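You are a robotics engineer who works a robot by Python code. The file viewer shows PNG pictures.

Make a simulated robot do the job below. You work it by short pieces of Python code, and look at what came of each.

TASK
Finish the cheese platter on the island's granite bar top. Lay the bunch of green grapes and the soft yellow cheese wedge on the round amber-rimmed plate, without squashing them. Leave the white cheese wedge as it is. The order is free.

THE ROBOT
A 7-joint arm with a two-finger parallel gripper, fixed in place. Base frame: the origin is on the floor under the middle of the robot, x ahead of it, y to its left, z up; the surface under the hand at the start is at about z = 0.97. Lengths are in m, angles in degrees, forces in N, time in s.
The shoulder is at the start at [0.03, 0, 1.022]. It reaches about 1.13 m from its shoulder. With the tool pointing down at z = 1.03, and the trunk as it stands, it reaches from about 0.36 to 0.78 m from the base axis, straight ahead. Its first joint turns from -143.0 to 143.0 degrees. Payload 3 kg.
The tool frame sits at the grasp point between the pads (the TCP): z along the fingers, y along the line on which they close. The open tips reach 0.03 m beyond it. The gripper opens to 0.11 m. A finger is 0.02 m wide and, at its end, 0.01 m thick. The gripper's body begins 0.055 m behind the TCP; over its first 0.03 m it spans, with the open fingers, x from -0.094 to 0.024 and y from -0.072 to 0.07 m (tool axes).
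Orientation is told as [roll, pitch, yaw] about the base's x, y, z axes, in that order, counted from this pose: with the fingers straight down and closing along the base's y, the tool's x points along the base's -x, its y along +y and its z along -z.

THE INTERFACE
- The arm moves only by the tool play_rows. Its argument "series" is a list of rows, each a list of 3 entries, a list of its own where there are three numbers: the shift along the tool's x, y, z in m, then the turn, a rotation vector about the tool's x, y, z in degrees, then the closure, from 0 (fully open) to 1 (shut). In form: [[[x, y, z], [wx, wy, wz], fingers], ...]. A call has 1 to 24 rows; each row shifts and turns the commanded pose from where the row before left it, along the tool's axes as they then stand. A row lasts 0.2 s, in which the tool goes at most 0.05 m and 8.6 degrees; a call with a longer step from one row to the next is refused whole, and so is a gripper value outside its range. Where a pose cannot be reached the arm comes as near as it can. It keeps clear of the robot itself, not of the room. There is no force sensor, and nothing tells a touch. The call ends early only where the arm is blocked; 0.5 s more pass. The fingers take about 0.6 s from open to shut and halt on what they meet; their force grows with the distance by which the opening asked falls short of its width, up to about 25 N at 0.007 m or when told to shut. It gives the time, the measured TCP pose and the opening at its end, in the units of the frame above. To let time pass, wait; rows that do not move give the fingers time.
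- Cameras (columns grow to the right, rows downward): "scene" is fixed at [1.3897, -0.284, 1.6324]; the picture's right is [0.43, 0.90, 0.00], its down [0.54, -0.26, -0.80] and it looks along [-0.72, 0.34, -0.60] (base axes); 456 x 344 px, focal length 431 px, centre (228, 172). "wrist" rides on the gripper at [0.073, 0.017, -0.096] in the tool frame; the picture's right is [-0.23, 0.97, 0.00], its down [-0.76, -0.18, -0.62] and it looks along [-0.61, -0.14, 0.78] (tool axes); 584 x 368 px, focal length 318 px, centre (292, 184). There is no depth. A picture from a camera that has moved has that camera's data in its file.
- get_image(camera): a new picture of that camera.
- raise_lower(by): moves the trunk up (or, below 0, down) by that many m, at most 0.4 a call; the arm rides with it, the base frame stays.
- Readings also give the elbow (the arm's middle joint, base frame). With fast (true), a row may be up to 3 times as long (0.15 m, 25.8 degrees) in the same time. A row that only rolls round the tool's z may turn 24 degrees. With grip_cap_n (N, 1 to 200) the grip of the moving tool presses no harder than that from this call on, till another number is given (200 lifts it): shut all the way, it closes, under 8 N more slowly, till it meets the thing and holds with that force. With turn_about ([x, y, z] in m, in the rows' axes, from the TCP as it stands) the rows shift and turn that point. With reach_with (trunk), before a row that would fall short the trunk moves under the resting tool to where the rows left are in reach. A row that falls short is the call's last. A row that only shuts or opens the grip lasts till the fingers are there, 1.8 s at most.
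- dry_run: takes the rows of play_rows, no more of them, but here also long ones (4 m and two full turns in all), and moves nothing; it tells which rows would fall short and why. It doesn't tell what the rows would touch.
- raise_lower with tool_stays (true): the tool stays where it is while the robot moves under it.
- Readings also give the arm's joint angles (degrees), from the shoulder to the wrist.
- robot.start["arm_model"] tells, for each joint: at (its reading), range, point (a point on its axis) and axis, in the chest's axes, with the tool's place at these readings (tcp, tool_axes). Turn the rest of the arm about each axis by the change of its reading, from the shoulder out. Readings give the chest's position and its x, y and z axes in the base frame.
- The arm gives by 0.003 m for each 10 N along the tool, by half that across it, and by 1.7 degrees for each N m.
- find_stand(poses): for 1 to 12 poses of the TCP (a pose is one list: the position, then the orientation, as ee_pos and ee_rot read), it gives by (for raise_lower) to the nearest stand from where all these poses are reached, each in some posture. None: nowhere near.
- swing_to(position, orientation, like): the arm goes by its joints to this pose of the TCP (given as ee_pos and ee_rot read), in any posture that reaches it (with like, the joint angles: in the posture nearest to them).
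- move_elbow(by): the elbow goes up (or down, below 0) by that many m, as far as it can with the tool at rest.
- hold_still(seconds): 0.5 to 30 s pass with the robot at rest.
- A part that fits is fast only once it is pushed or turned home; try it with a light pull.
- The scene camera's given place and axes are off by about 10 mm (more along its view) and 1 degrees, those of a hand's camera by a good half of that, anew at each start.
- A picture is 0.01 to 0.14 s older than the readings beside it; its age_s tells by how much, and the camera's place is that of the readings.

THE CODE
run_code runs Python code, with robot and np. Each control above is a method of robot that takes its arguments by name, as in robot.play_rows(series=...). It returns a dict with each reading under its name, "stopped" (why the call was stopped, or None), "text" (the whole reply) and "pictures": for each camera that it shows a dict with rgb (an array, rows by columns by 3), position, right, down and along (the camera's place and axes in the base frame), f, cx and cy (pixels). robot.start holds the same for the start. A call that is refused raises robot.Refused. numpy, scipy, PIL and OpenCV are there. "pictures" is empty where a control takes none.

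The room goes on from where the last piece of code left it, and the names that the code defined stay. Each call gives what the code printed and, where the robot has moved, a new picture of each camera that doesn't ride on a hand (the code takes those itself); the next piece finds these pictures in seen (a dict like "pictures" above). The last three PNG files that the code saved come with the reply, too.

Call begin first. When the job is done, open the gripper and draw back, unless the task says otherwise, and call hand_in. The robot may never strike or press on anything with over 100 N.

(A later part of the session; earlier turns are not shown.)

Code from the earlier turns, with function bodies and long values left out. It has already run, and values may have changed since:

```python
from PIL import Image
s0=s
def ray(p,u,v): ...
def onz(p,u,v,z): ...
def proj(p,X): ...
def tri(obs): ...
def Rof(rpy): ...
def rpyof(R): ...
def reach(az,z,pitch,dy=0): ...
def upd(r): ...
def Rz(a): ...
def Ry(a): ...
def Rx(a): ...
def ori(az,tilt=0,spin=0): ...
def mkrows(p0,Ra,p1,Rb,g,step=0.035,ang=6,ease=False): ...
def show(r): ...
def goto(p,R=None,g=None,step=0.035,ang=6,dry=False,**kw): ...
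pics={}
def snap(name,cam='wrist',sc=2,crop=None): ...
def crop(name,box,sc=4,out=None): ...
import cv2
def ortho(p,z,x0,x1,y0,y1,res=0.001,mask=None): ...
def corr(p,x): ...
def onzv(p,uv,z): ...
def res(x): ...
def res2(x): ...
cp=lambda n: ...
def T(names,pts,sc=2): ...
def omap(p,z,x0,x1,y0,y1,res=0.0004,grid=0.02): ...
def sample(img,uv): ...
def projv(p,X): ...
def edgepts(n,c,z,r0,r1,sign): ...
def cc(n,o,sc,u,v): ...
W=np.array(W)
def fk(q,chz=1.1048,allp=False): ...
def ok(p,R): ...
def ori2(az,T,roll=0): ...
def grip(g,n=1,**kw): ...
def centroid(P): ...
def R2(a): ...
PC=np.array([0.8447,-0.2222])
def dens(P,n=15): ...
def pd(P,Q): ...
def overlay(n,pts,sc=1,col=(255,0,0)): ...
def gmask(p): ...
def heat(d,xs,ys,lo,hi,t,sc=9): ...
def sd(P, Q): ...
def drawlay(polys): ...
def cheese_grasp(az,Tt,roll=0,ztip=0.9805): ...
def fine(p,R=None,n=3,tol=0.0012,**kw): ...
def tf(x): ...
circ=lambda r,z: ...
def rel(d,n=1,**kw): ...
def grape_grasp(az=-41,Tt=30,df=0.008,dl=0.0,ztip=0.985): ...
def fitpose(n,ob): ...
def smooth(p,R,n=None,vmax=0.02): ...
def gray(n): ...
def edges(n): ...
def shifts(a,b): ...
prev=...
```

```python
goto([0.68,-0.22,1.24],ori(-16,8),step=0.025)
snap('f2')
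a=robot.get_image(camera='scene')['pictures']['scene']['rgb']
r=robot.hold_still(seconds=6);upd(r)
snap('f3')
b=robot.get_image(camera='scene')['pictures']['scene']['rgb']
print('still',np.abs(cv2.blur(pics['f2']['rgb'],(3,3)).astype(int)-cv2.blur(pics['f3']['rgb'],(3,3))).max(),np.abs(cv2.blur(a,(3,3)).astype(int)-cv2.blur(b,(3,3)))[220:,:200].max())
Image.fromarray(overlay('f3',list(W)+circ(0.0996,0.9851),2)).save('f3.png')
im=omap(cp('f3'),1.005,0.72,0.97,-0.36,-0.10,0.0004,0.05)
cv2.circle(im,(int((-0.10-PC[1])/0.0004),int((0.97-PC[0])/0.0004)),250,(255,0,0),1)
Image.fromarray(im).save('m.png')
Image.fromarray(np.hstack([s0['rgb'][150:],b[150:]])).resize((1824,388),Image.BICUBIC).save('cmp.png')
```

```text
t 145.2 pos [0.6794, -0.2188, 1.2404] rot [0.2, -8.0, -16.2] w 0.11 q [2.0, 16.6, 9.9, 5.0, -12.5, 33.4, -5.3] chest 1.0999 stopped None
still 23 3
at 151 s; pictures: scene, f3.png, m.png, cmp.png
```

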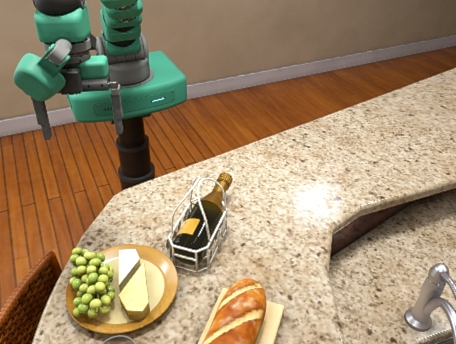

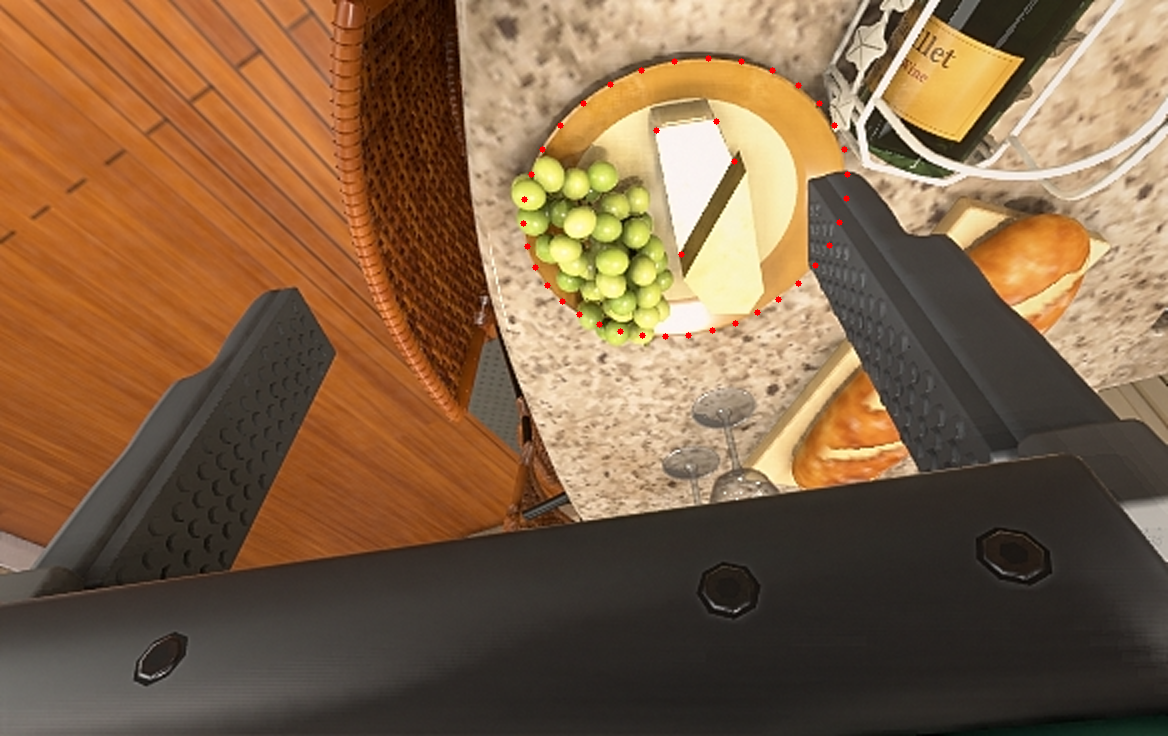

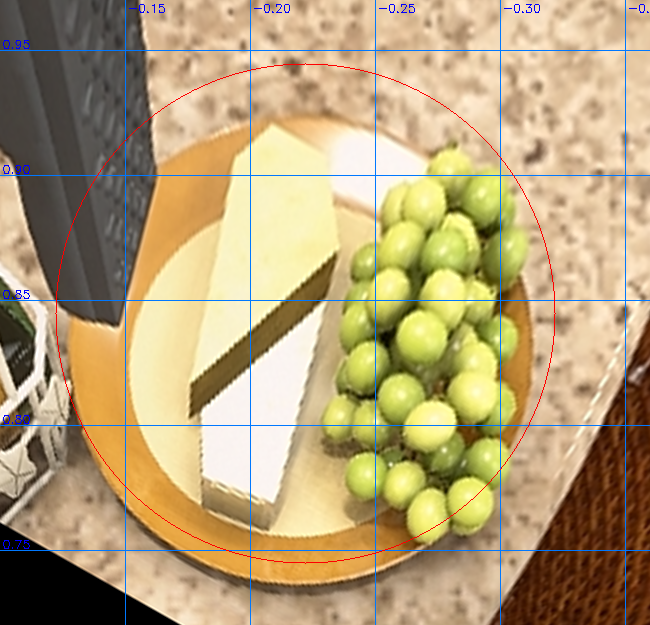

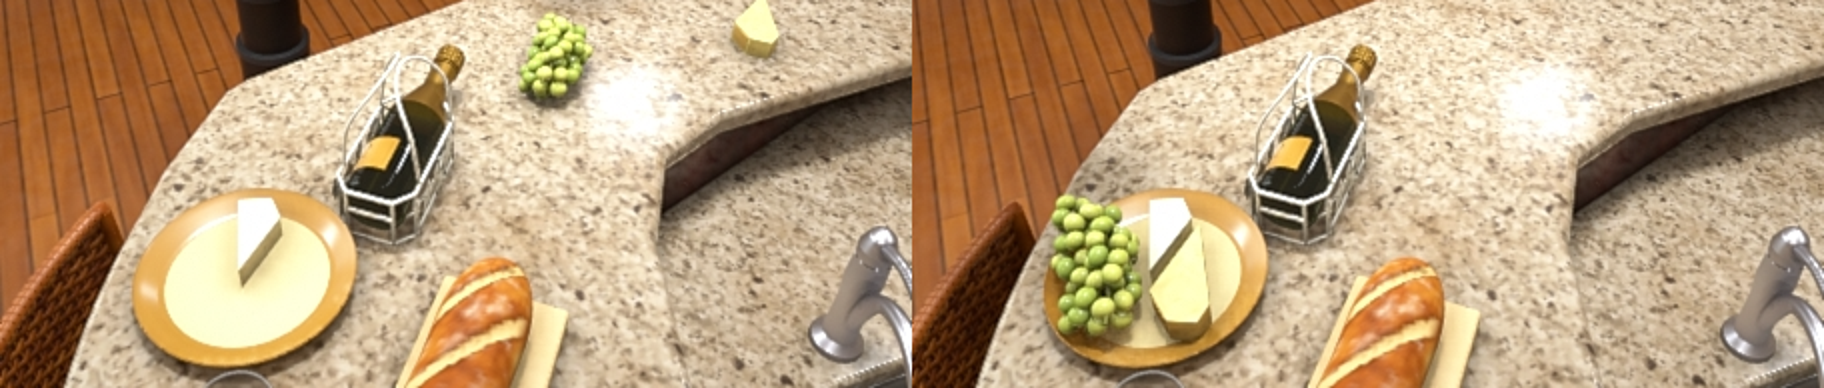

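```python
goto([0.58,-0.05,1.27],ori(-5,3),g=0,step=0.03)
r=robot.hold_still(seconds=1);upd(r);show(r)
snap('fs','scene',3)
```

```text
t 153.2 pos [0.5785, -0.0513, 1.2695] rot [-0.2, -3.3, -4.9] w 0.11 q [-3.2, 8.4, 5.6, 15.3, -10.4, 29.9, 2.8] chest 1.0999 stopped None
t 154.2 pos [0.5786, -0.0515, 1.2694] rot [-0.1, -3.2, -4.9] w 0.11 q [-3.2, 8.5, 5.6, 15.3, -10.4, 30.0, 2.7] chest 1.0999 stopped None
at 154 s; pictures: scene, fs.png
```

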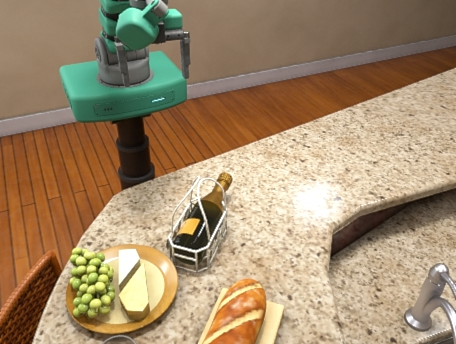

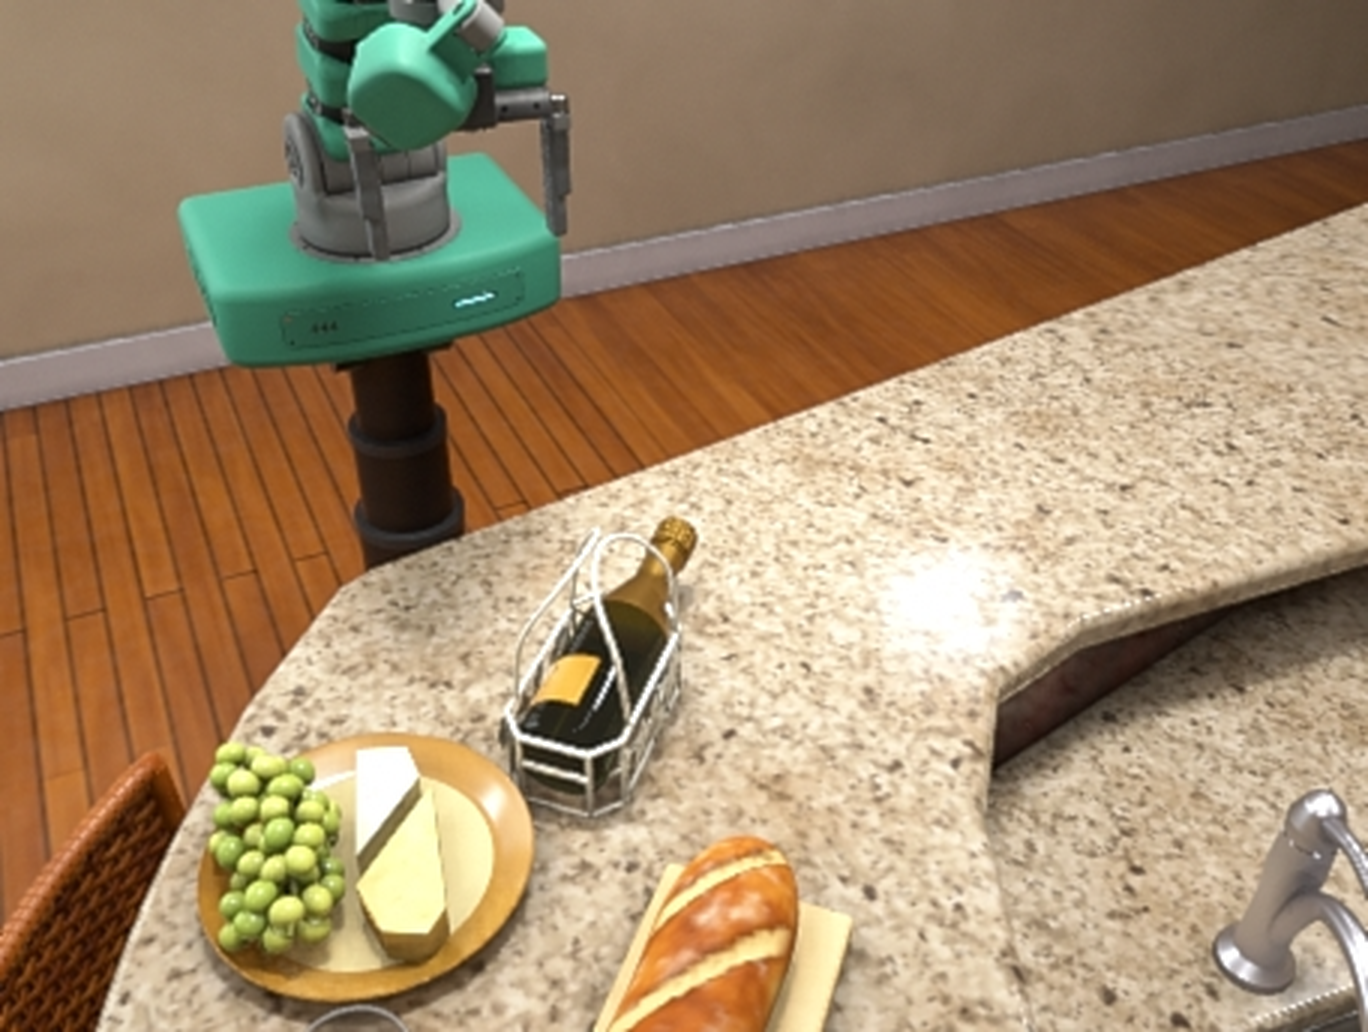

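Request:
hand_in()

```text
Handed in.
```

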